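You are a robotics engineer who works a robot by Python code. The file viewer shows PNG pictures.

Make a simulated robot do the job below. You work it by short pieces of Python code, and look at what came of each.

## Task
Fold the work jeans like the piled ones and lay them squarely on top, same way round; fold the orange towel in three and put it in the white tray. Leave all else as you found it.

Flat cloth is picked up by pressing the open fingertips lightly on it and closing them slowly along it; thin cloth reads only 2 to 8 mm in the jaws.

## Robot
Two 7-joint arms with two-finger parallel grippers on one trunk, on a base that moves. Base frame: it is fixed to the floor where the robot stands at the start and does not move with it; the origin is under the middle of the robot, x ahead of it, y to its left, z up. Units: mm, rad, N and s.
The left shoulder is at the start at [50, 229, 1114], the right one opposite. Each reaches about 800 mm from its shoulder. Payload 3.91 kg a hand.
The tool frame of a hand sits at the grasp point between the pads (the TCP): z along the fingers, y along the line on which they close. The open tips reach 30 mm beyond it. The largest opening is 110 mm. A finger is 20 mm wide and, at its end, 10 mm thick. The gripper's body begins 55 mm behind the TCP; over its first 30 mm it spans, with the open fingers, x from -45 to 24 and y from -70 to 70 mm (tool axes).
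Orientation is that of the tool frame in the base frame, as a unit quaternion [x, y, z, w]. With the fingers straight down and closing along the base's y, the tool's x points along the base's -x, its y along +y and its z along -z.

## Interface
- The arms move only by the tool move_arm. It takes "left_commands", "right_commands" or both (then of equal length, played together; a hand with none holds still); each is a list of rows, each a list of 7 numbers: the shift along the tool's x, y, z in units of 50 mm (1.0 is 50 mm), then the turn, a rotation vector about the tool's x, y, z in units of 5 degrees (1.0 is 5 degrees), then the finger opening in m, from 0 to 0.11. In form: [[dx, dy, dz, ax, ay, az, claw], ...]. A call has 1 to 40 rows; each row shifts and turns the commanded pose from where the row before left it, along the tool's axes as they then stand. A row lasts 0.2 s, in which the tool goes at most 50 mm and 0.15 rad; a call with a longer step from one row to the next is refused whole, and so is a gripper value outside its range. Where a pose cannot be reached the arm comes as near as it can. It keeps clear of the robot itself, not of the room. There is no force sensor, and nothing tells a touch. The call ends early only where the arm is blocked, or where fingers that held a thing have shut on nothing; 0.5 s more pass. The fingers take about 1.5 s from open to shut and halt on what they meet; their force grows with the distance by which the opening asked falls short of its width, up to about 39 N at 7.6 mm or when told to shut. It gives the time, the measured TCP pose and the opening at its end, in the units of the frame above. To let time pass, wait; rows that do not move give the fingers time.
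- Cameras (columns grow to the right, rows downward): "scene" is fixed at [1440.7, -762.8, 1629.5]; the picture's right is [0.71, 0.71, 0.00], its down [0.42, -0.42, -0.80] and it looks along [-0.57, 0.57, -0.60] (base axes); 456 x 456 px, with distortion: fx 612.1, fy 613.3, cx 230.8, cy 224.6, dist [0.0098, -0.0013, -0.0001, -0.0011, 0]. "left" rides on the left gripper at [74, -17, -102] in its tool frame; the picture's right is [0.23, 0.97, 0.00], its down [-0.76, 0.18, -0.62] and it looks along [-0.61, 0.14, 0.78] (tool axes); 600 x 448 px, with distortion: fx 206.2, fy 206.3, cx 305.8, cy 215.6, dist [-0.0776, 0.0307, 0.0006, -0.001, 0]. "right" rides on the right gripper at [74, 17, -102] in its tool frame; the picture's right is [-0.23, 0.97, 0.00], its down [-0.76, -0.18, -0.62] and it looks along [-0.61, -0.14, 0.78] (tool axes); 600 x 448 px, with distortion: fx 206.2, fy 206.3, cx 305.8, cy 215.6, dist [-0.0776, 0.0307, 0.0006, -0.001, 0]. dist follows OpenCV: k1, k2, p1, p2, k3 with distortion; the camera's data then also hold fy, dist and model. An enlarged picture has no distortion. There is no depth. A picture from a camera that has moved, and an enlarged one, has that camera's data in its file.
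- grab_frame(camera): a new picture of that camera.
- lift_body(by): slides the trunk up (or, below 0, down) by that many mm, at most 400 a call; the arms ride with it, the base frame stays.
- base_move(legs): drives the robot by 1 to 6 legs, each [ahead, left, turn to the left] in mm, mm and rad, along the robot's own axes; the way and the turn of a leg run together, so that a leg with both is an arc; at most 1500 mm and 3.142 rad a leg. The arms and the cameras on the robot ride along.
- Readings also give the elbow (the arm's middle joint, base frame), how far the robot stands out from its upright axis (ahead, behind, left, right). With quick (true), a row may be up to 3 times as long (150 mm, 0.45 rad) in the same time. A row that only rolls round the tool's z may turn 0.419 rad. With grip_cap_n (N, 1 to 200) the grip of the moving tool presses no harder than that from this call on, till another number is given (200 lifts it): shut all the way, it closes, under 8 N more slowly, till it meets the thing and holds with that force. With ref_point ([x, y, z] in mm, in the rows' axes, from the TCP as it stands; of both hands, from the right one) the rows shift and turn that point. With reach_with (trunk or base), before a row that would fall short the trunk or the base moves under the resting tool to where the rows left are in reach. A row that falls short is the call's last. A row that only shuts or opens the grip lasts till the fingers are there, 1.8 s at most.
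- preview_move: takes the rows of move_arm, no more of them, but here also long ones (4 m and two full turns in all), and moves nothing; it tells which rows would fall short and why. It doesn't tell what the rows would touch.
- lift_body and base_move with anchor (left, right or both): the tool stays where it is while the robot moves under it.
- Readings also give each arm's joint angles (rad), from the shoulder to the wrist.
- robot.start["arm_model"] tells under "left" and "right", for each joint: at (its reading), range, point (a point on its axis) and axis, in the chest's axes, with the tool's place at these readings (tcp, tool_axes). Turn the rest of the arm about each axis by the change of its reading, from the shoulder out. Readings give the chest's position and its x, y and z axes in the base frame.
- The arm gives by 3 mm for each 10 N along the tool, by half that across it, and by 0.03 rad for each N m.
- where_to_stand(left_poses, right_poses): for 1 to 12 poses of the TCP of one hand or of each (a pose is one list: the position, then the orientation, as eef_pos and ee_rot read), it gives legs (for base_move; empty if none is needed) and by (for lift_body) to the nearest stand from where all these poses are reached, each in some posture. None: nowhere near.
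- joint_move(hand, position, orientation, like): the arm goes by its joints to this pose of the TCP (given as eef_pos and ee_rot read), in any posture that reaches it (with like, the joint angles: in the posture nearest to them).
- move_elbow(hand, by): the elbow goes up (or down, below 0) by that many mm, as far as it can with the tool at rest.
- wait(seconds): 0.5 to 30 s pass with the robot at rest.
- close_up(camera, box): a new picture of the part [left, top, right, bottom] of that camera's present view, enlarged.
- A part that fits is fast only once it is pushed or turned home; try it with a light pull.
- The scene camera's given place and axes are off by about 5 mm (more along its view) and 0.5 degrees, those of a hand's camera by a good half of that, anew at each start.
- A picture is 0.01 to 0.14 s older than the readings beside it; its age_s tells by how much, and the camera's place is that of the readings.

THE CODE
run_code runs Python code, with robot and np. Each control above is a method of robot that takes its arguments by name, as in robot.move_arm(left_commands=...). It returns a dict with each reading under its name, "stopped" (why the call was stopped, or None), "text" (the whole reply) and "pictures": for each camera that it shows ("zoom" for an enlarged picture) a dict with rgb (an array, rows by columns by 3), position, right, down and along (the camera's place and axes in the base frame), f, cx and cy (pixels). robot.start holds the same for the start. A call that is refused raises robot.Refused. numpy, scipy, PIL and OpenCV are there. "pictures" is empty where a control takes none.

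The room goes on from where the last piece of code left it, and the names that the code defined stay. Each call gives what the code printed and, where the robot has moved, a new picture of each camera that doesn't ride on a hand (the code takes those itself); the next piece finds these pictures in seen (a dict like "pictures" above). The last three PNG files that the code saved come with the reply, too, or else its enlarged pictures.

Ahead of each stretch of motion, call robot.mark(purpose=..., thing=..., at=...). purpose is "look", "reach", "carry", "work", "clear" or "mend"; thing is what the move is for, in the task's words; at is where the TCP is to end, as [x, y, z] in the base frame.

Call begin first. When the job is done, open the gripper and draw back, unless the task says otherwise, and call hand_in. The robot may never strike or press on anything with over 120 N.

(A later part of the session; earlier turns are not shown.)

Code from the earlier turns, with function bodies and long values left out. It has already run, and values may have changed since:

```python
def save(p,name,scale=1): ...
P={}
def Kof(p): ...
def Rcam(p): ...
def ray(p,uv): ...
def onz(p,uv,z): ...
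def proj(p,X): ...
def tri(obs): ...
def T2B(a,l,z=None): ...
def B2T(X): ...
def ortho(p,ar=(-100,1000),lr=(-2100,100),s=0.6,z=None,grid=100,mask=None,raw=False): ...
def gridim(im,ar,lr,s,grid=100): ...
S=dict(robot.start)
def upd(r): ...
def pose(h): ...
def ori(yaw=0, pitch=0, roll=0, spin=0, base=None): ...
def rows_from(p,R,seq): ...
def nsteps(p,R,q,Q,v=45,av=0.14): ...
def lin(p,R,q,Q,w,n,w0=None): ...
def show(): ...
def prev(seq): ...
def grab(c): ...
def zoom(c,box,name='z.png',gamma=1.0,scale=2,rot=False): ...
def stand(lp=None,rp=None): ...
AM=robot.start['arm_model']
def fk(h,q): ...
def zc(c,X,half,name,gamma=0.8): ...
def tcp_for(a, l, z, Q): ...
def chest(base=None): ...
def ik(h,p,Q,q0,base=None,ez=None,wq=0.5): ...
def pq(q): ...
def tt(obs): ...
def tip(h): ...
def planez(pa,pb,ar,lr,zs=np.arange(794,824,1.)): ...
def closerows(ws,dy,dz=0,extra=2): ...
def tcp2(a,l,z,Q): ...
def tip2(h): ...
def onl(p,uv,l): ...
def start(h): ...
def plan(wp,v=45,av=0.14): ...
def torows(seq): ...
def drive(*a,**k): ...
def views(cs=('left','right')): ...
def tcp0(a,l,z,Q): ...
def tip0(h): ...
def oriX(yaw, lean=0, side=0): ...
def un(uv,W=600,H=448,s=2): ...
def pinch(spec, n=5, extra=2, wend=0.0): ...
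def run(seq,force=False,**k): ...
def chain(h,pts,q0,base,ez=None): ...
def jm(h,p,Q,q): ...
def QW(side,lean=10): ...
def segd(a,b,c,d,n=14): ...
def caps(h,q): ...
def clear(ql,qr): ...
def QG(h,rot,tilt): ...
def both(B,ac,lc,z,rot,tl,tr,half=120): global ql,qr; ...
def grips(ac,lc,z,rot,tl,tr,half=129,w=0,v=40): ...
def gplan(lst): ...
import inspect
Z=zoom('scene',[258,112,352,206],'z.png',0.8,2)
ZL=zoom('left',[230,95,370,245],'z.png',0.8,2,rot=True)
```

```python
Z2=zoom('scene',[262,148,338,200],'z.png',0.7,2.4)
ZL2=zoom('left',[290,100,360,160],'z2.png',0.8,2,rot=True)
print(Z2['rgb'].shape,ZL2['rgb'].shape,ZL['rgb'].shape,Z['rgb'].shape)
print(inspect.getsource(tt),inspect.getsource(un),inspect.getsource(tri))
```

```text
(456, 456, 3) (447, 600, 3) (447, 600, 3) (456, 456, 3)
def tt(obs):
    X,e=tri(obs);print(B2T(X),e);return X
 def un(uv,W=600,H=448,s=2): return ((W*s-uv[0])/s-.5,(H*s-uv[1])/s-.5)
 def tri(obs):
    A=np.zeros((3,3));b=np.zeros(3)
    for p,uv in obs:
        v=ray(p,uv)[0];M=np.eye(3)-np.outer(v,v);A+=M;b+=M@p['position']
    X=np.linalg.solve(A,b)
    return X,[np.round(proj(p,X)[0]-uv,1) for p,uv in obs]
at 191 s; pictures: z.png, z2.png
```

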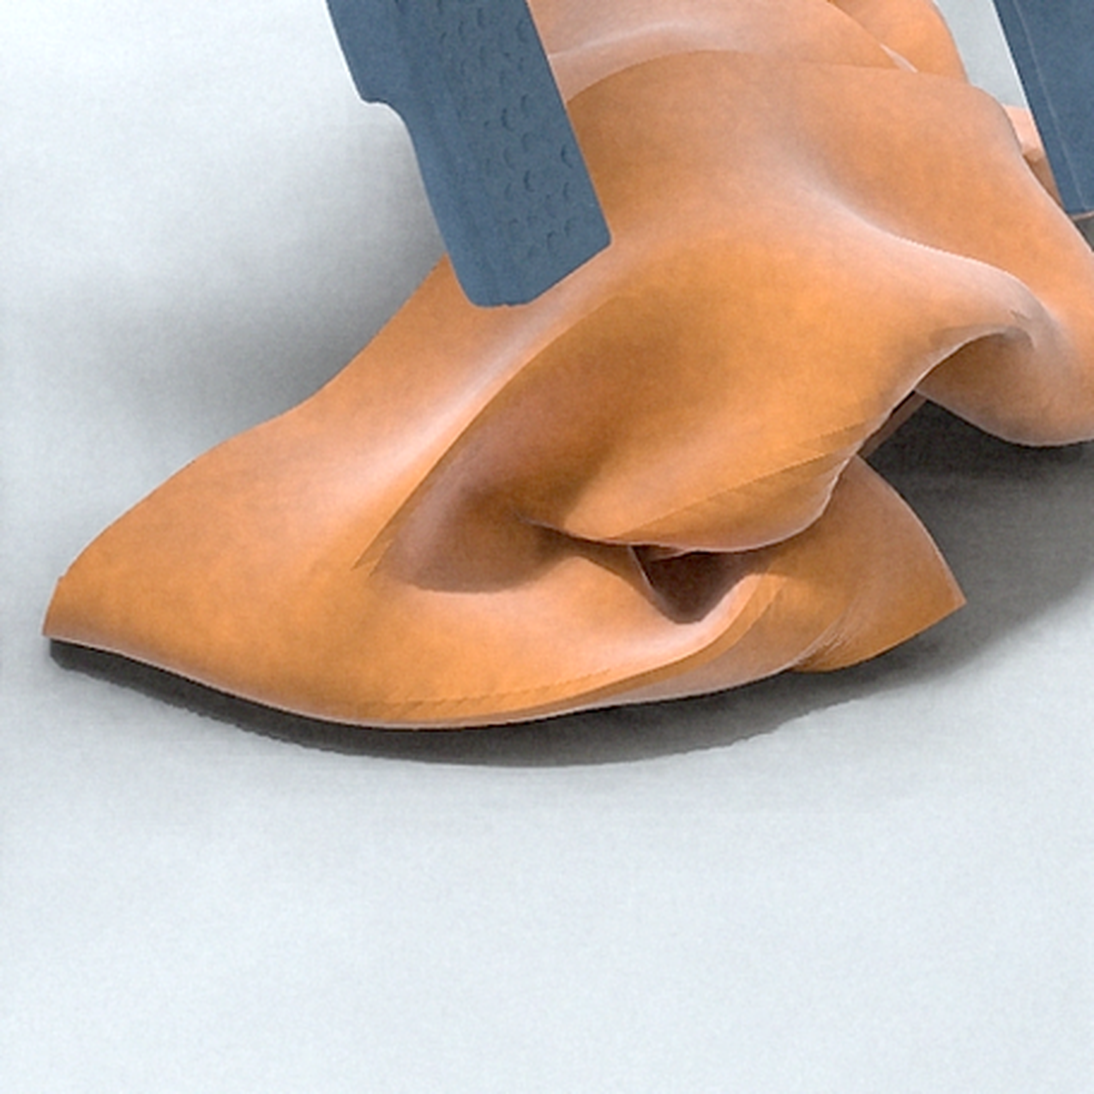

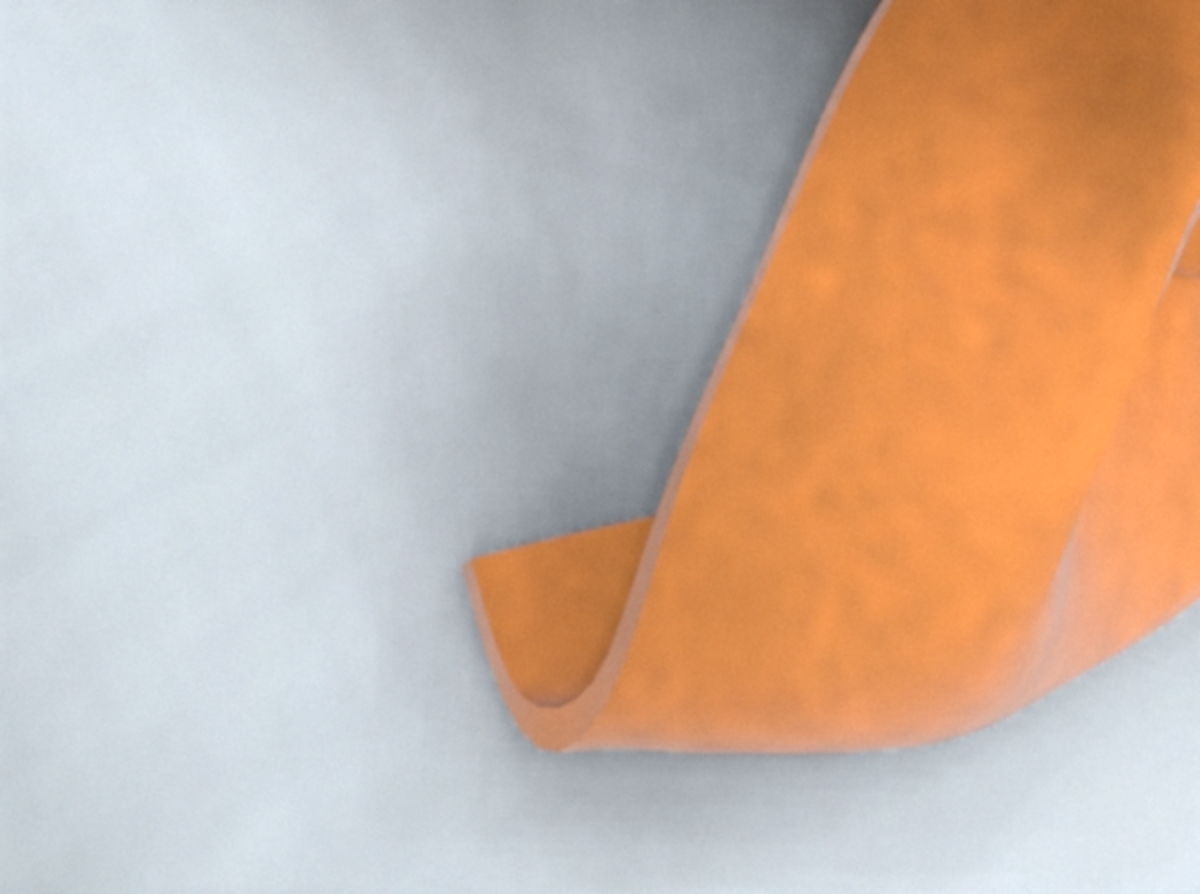

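```python
print('wall',B2T(onz(P['scene'],(25,104),0)),B2T(onz(P['scene'],(237,155),0)))
print('A corner',B2T(onz(ZL2,un((470,562),600,447),803)),'loop',B2T(onz(ZL2,un((550,750),600,447),812)),B2T(onz(ZL2,un((880,752),600,447),815)),'flap edge',B2T(onz(ZL2,un((655,518),600,447),803)))
tt([(ZL2,un((550,750),600,447)),(Z2,(45/2.4,632/2.4))])
QR=QG('right',0,10);QL=oriX(90,15,-45)
seq=plan({'left':[(tcp0(130,-230,1040,oriX(80,20,-20)),oriX(80,20,-20),.06),(tcp0(150,-170,1020,QL),QL,.06)],
 'right':[(tcp0(240,-540,1000,QG('right',50,-10)),QG('right',50,-10),.06),(tcp0(135,-375,880,QR),QR,.05)]})
print(len(seq['left']));print(prev(seq))
ql=np.array(S['left_joint angles']);qr=np.array(S['right_joint angles'])
for i in range(0,len(seq['left']),2):
    ql,e1,el=ik('left',*seq['left'][i][:2],ql);qr,e2,er=ik('right',*seq['right'][i][:2],qr);print(i,pq(ql),round(e1),pq(qr),round(e2),clear(ql,qr))
print(AM['left']['range'],AM['right']['range'])
```

```text
wall [-2028.6   938.4     0. ] [-617.5  961.1    0. ]
A corner [ 109.5 -363.   803. ] loop [ 114.9 -384.2  812. ] [ 153.2 -389.   815. ] flap edge [ 132.7 -360.3  803. ]
[ 109.7 -386.3  821.2] [array([10.8, -9.4]), array([ 6.8, -2. ])]
12
every row is in reach
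{'stopped': None, 'text': 'every row is in reach', 'every row is in reach': '', 'pictures': {}}
0 [1.81, 0.94, -1.29, 2.34, -1.45, 1.56, -0.51] 0 [2.0, 0.56, -1.72, 1.49, -1.62, 1.54, -0.32] 0 (237, 141)
2 [1.75, 1.14, -1.28, 2.27, -1.42, 1.48, -0.65] 0 [1.96, 0.45, -1.72, 1.49, -1.53, 1.6, -0.02] 0 (215, 185)
4 [1.7, 1.29, -1.28, 2.16, -1.37, 1.41, -0.79] 0 [1.9, 0.34, -1.71, 1.46, -1.43, 1.62, 0.26] 0 (205, 232)
6 [1.64, 1.36, -1.29, 2.08, -1.25, 1.32, -0.9] 0 [1.84, 0.27, -1.71, 1.5, -1.39, 1.54, 0.61] 0 (195, 239)
8 [1.59, 1.42, -1.3, 2.0, -1.12, 1.26, -1.01] 0 [1.78, 0.21, -1.72, 1.54, -1.38, 1.43, 0.96] 0 (194, 231)
10 [1.54, 1.46, -1.32, 1.9, -0.97, 1.22, -1.12] 0 [1.71, 0.14, -1.73, 1.57, -1.42, 1.3, 1.3] 0 (189, 220)
[[-1.15192, 2.96706], [-0.40143, 2.56563], [-2.56563, 2.56563], [0.03491, 2.51327], [-2.86234, 2.86234], [-2.00713, 2.00713], [-3.00197, 3.00197]] [[-1.15192, 2.96706], [-0.40143, 2.56563], [-2.56563, 2.56563], [0.03491, 2.51327], [-2.86234, 2.86234], [-2.00713, 2.00713], [-3.00197, 3.00197]]
at 191 s; pictures: scene
```

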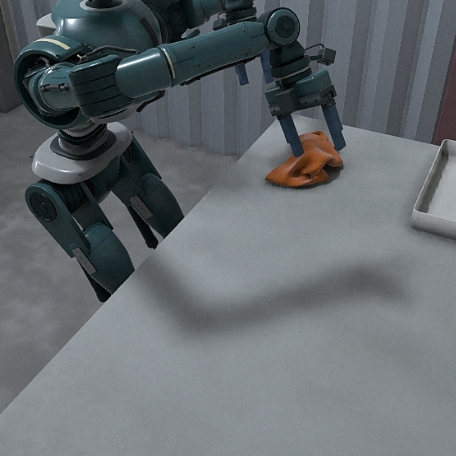

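```python
robot.mark(purpose='reach',thing='orange towel, near corner',at=tcp0(130,-375,797,QR).tolist())
run(seq);views()
ortho(P['right'],(0,400),(-500,-100),2.2,z=805,grid=50).save('o.png')
```

```text
left err [-0.3  0.1  0.1] [-0.   0.2  0.1] w 60.3 q [1.44, 1.47, -1.26, 1.84, -0.9, 1.22, -1.18]
right err [-0.   0.5  0.1] [-0.1  0.   0.1] w 50.5 q [1.66, 0.1, -1.74, 1.57, -1.46, 1.25, 1.48]
at 194 s; pictures: scene, left.png, right.png, o.png
```

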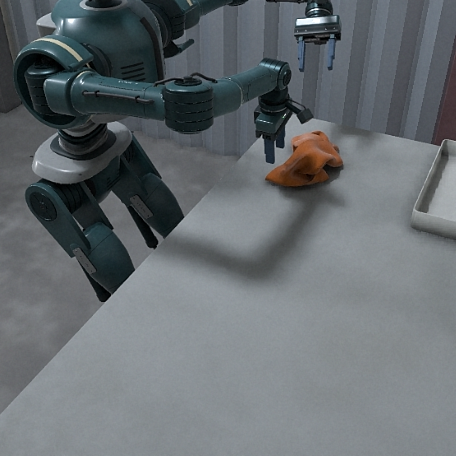

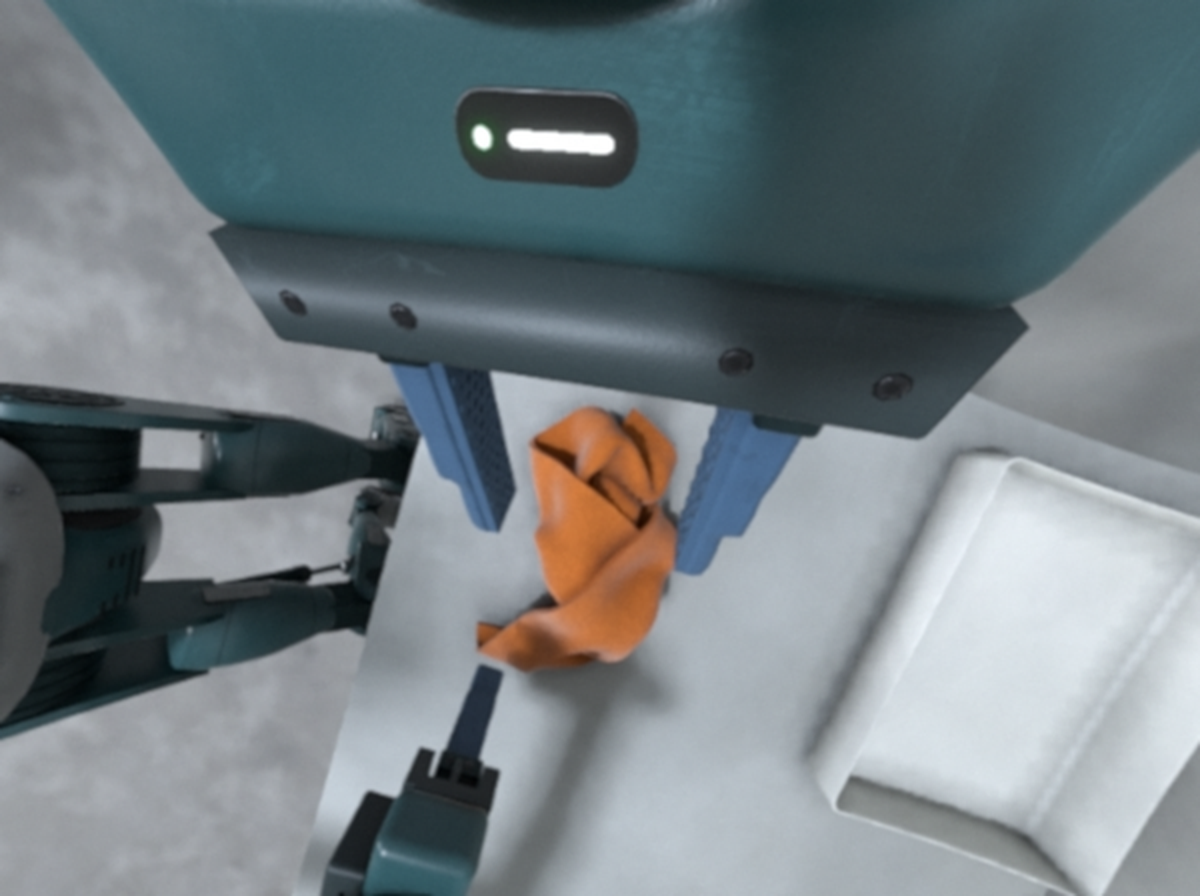

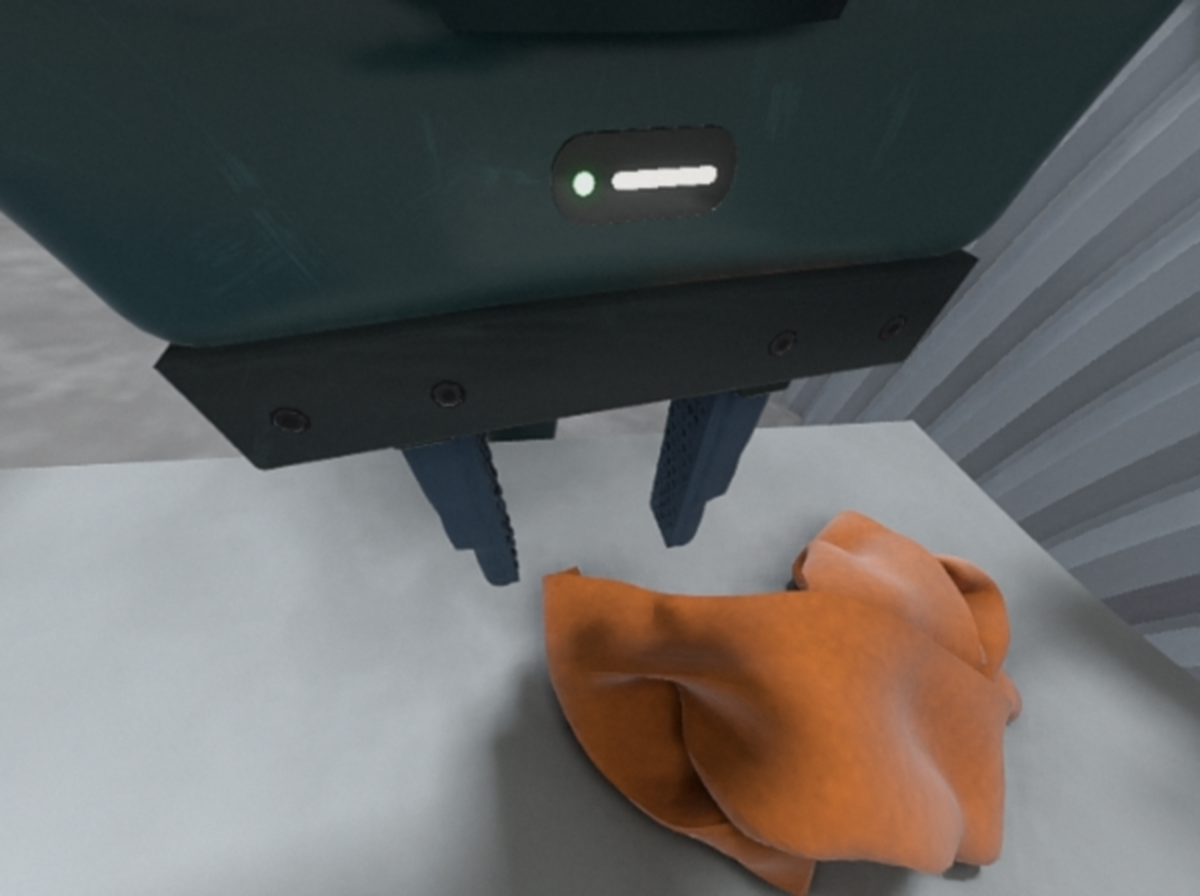

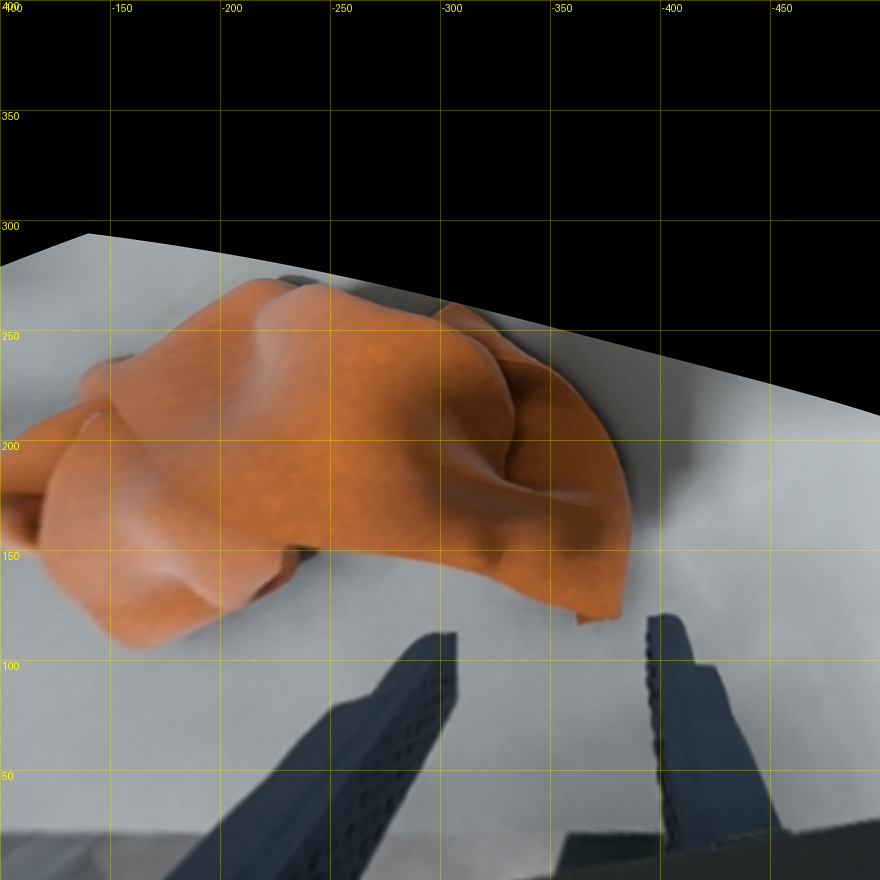

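```python
PT1=P['left']
ZL3=zoom('left',[245,100,385,255],'z.png',0.8,2,rot=True)
ZT1=zoom('left',[0,0,210,240],'z2.png',1.3,2,rot=True)
ortho(ZT1,(420,850),(-460,20),2,z=800,grid=50).save('o.png')
print(B2T(PT1['position']))
```

```text
[ 133.1 -128.8 1166.1]
at 194 s; pictures: z.png, z2.png, o.png
```

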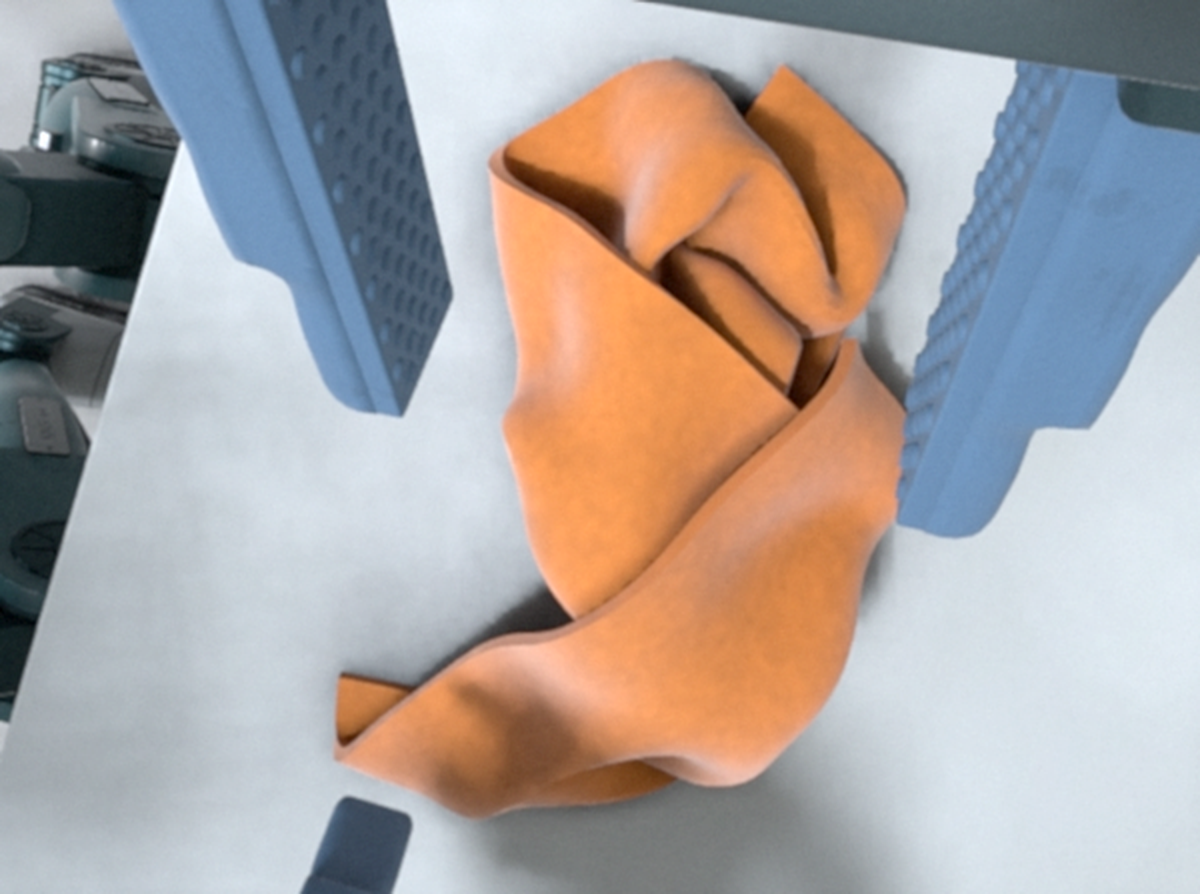

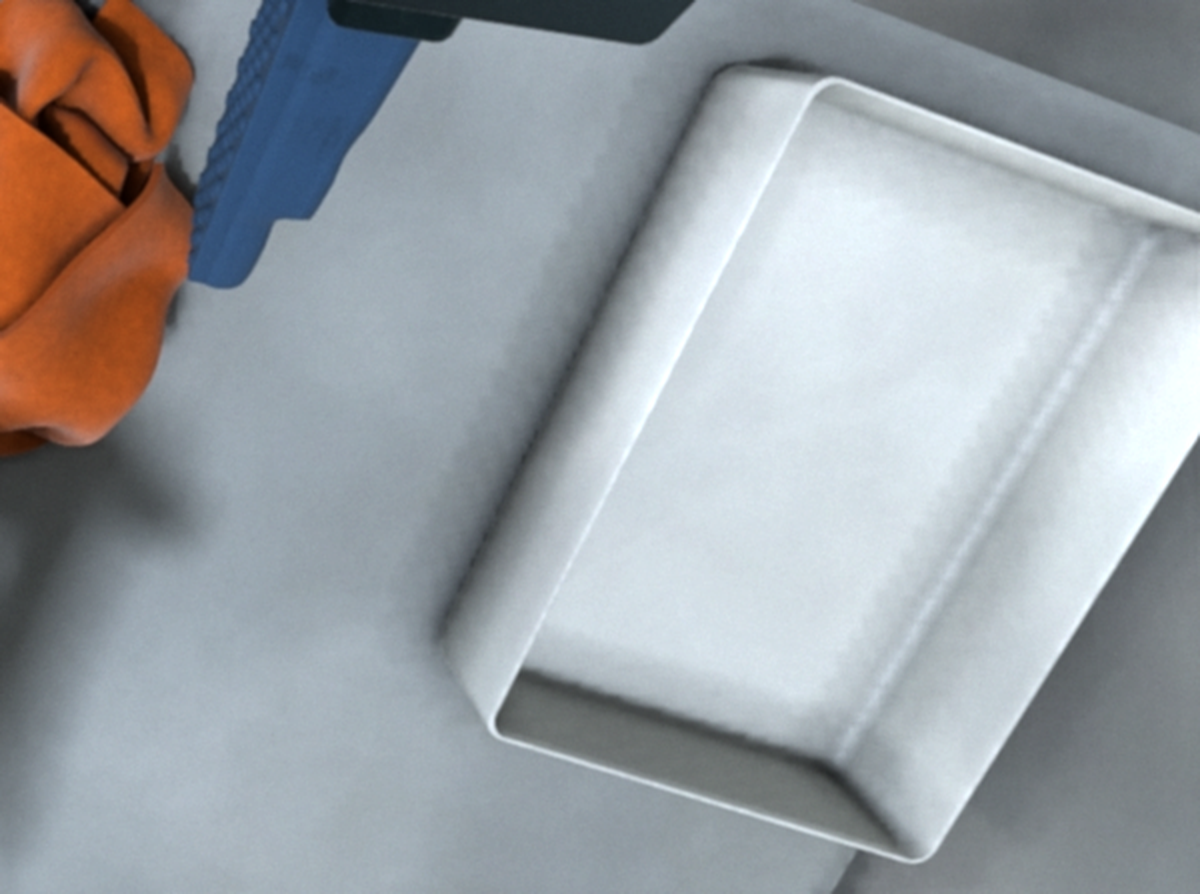

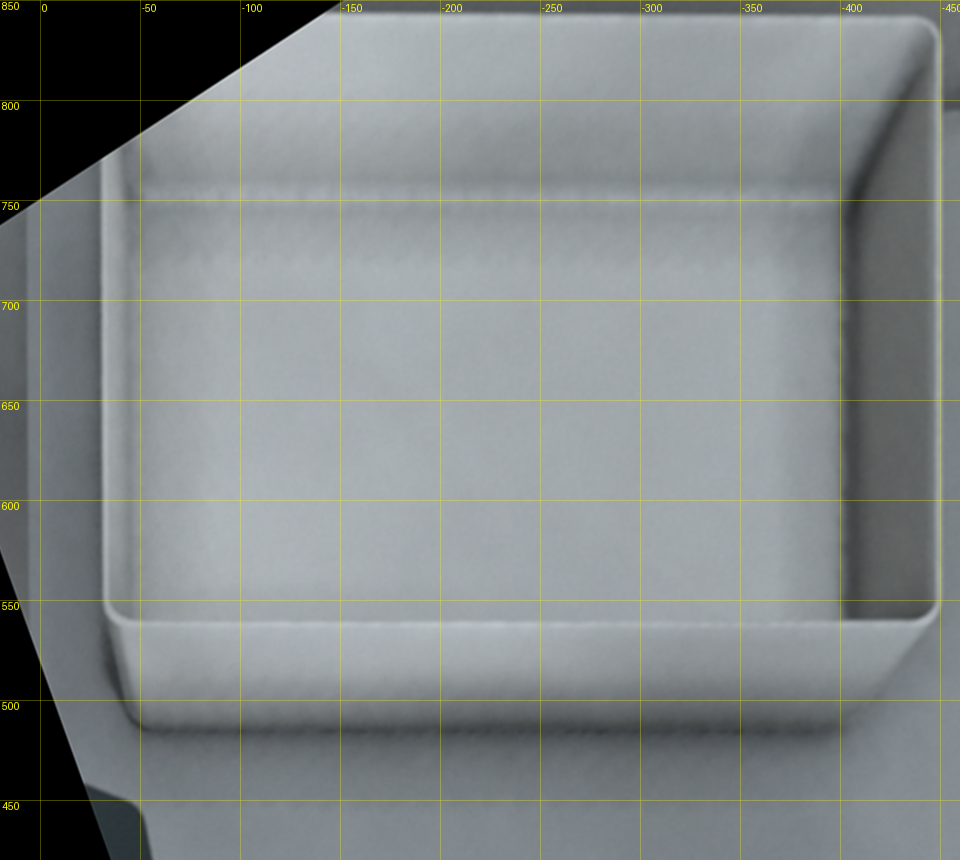

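```python
QA=QG('right',-10,6)
run(plan({'right':[(tcp0(141,-374,830,QA),QA,.046,30),(tcp0(141,-374,799.5,QA),QA,.046,12)]}))
views(('right',));ZZ=zoom('scene',[250,140,326,200],'z.png',0.7,2)
```

```text
right err [-0.1  0.6  2.8] [0.1 0.1 0.1] w 46.4 q [1.55, 0.02, -1.85, 1.47, -1.57, 1.18, 1.66]
at 195 s; pictures: scene, right.png, z.png
```

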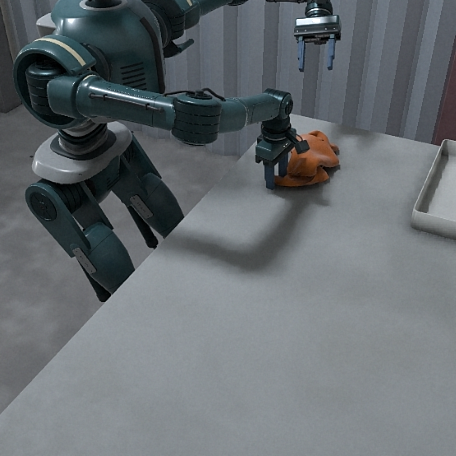

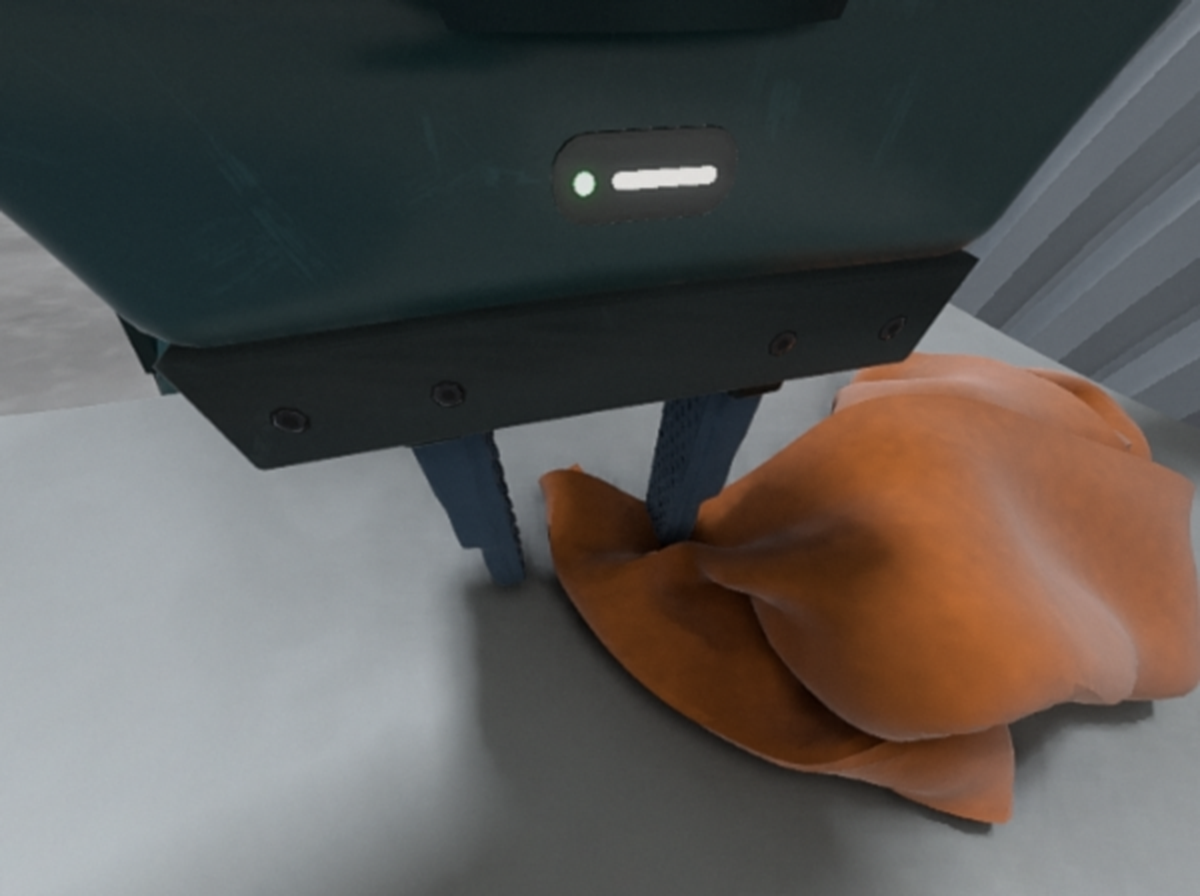

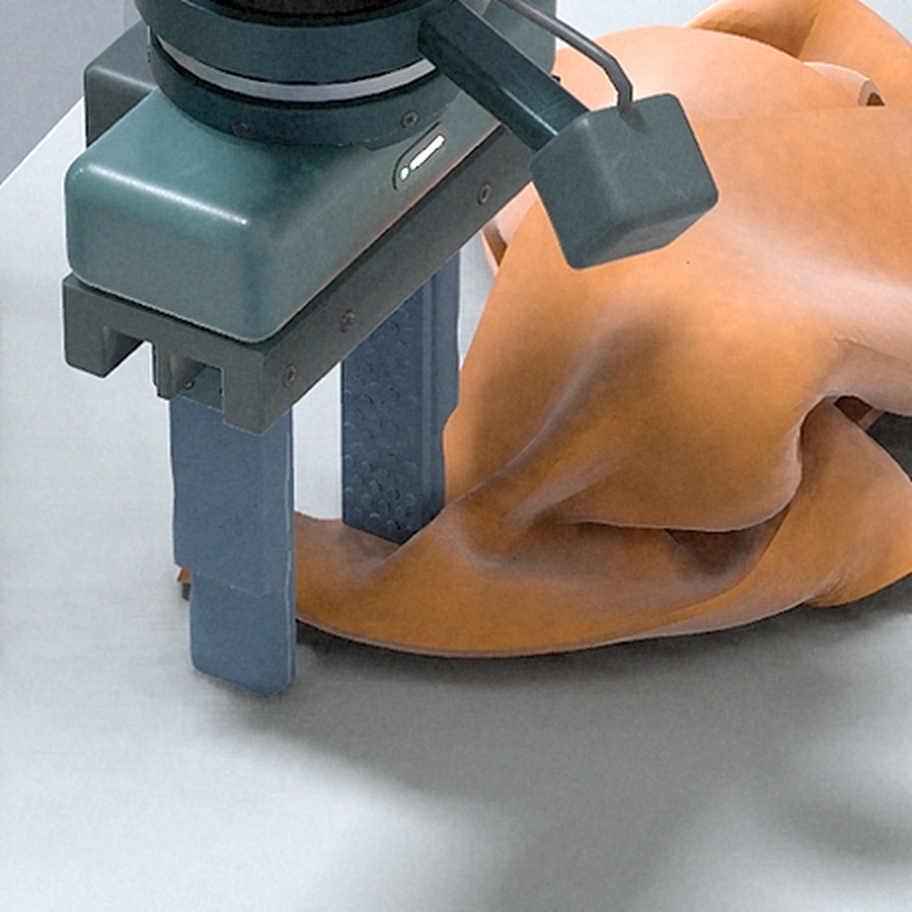

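```python
pinch({'right':((3,17,-2),.046)},n=5)
views(('right',));ZZ=zoom('scene',[250,140,326,200],'z.png',0.7,2)
```

```text
right err [ 0.3 -0.3  4.2] [0.5 0.2 0.2] w 8.1 q [1.54, -0.03, -1.85, 1.4, -1.57, 1.18, 1.64]
at 197 s; pictures: scene, right.png, z.png
```

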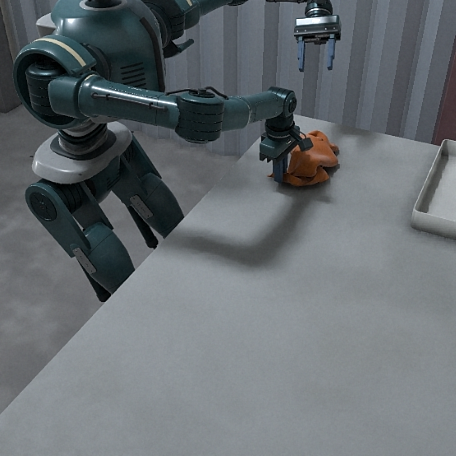

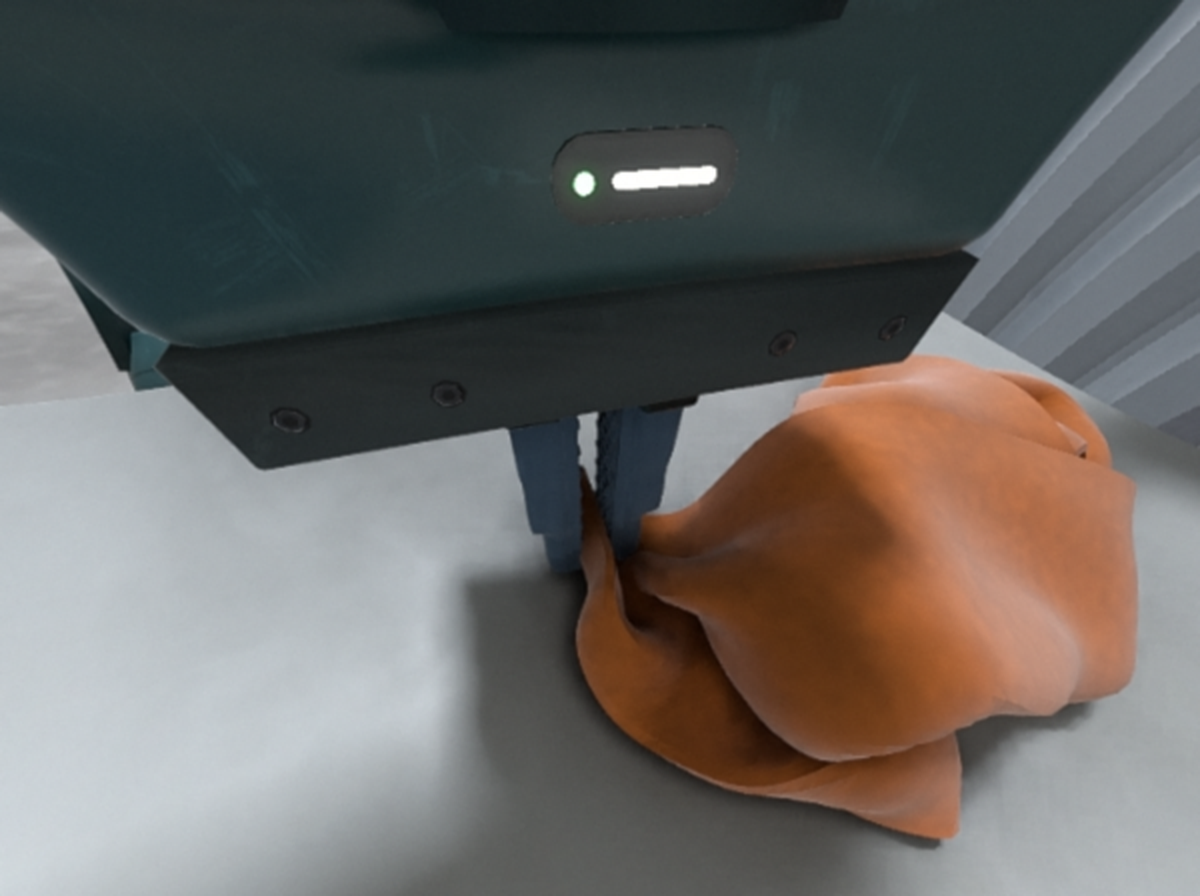

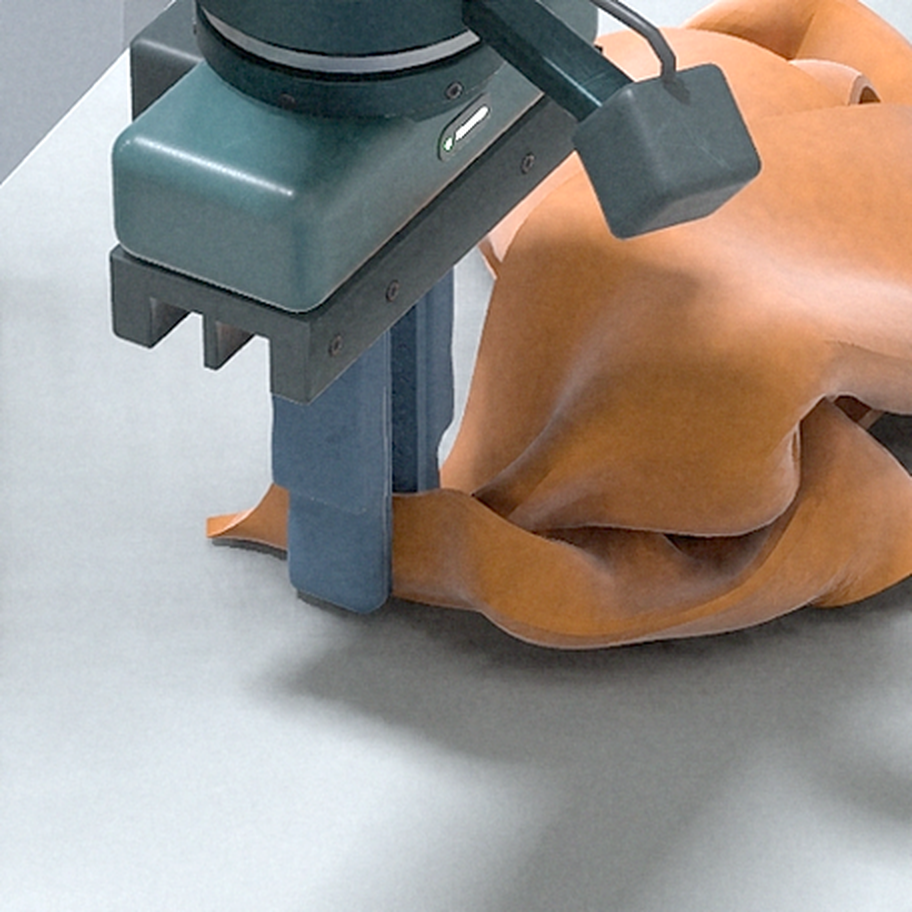

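```python
Q1=oriX(200,10,5);Q2=oriX(245,35,0);Q3=oriX(270,55,0)
QL1=oriX(90,15,-52);QL2=oriX(90,15,-65);QL3=oriX(90,15,-75)
seq=plan({'right':[(tcp0(165,-375,950,Q1),Q1,0,35),(tcp0(205,-450,1170,Q2),Q2,0,38),(tcp0(225,-490,1350,Q3),Q3,0,35)],
'left':[(tcp0(155,-170,1030,QL1),QL1,.06),(tcp0(175,-200,1050,QL2),QL2,.06),(tcp0(190,-240,1060,QL3),QL3,.06)]})
print(len(seq['left']),prev(seq)['text'])
ql=np.array(S['left_joint angles']);qr=np.array(S['right_joint angles'])
for i in range(0,len(seq['left']),3):
    ql,e1,el=ik('left',*seq['left'][i][:2],ql);qr,e2,er=ik('right',*seq['right'][i][:2],qr);print(i,pq(ql),round(e1),pq(qr),round(e2),clear(ql,qr))
robot.mark(purpose='work',thing='orange towel, hang it out',at=seq['right'][-1][0].tolist())
run(seq);views()
```

```text
every row is in reach
18 every row is in reach
0 [1.44, 1.47, -1.26, 1.83, -0.88, 1.21, -1.19] 0 [1.6, -0.02, -1.82, 1.43, -1.55, 1.23, 1.55] 0 (191, 208)
3 [1.42, 1.47, -1.26, 1.8, -0.8, 1.2, -1.23] 0 [1.77, 0.03, -1.73, 1.52, -1.51, 1.34, 1.27] 0 (167, 205)
6 [1.4, 1.45, -1.26, 1.77, -0.71, 1.17, -1.27] 0 [1.95, 0.08, -1.65, 1.56, -1.48, 1.48, 0.94] 0 (180, 193)
9 [1.38, 1.43, -1.26, 1.75, -0.62, 1.13, -1.3] 0 [2.12, 0.15, -1.6, 1.59, -1.51, 1.58, 0.56] 0 (224, 185)
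12 [1.35, 1.4, -1.26, 1.74, -0.53, 1.08, -1.33] 0 [2.26, 0.22, -1.55, 1.56, -1.56, 1.63, 0.16] 0 (275, 184)
15 [1.32, 1.36, -1.26, 1.74, -0.46, 1.02, -1.36] 0 [2.39, 0.24, -1.52, 1.47, -1.61, 1.64, -0.18] 0 (318, 187)
right err [-0.1 -0.1  0.3] [ 0.  -0.1  0.1] w 5.2 q [2.45, 0.25, -1.5, 1.38, -1.67, 1.63, -0.43]
left err [ 0.2  0.1 -0.4] [ 0.1 -0.3  0.1] w 60.3 q [1.35, 1.34, -1.32, 1.75, -0.39, 0.97, -1.4]
at 203 s; pictures: scene, left.png, right.png
```

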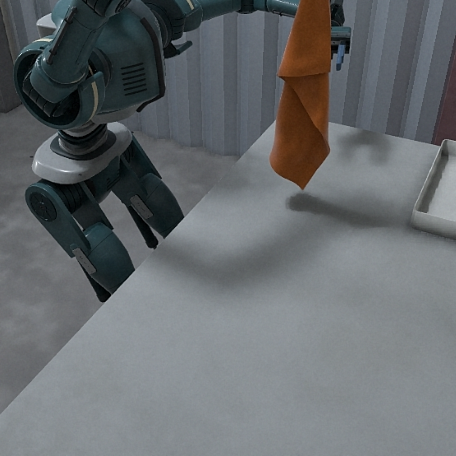

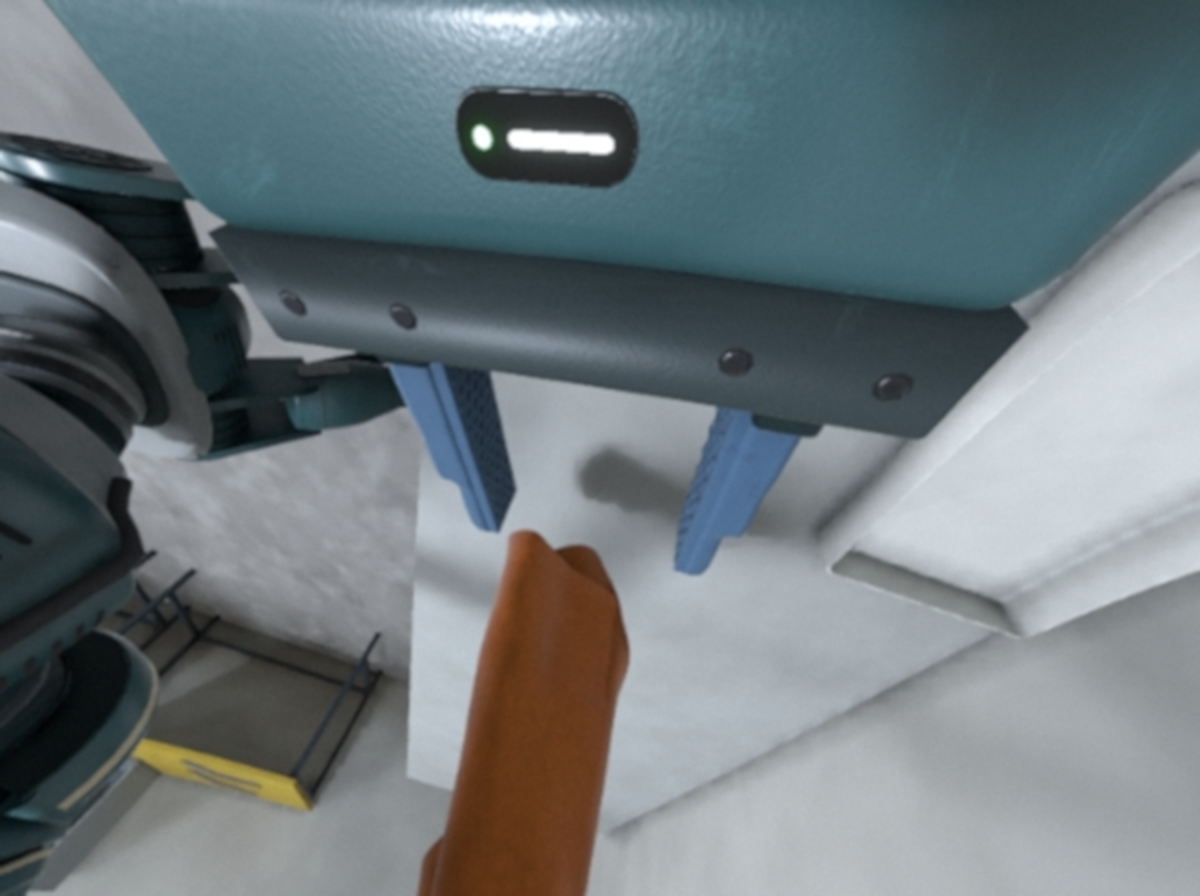

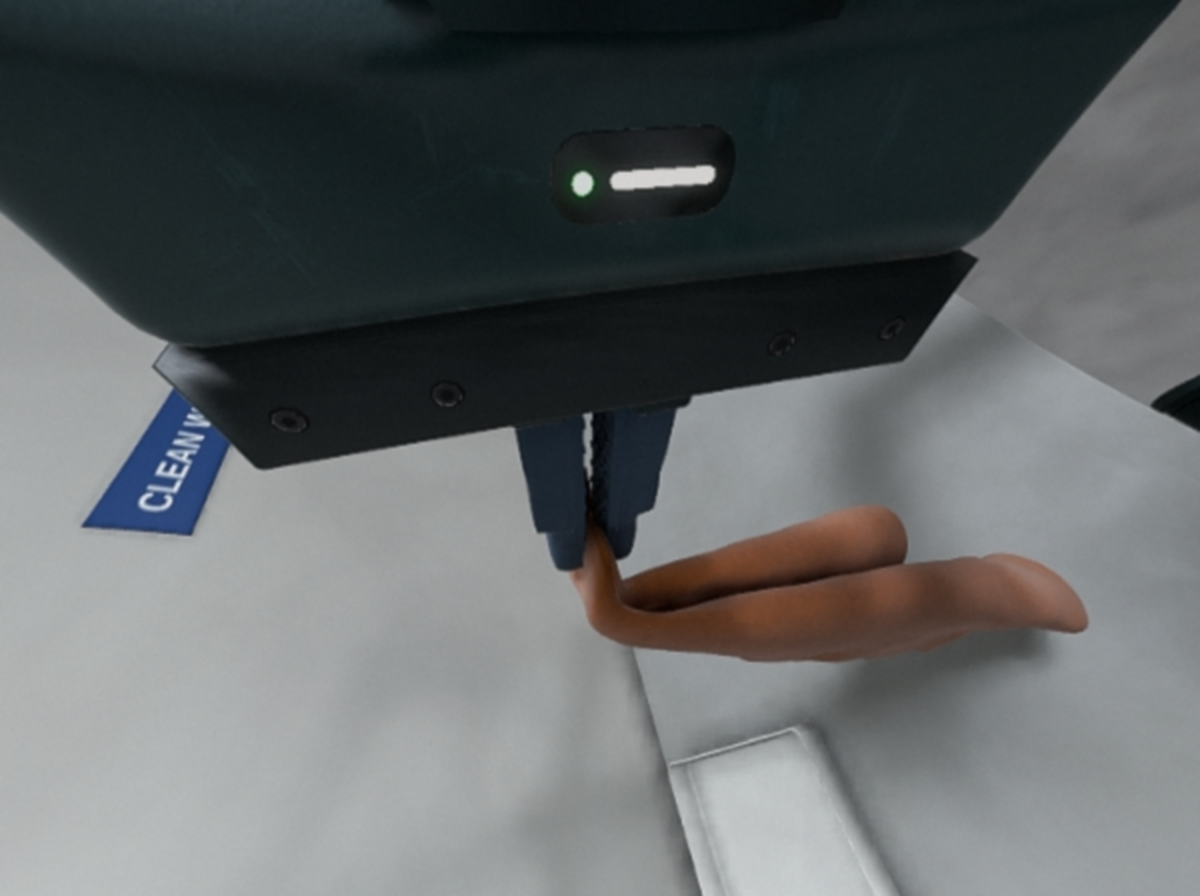

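```python
ZS=zoom('scene',[200,0,400,200],'z.png',0.7,2.2)
ZS2=zoom('scene',[255,30,355,130],'z2.png',0.7,2.2)
ZL=zoom('left',[240,0,440,200],'z3.png',0.7,2,rot=True)
```

```text
at 206 s; pictures: z.png, z2.png, z3.png
```

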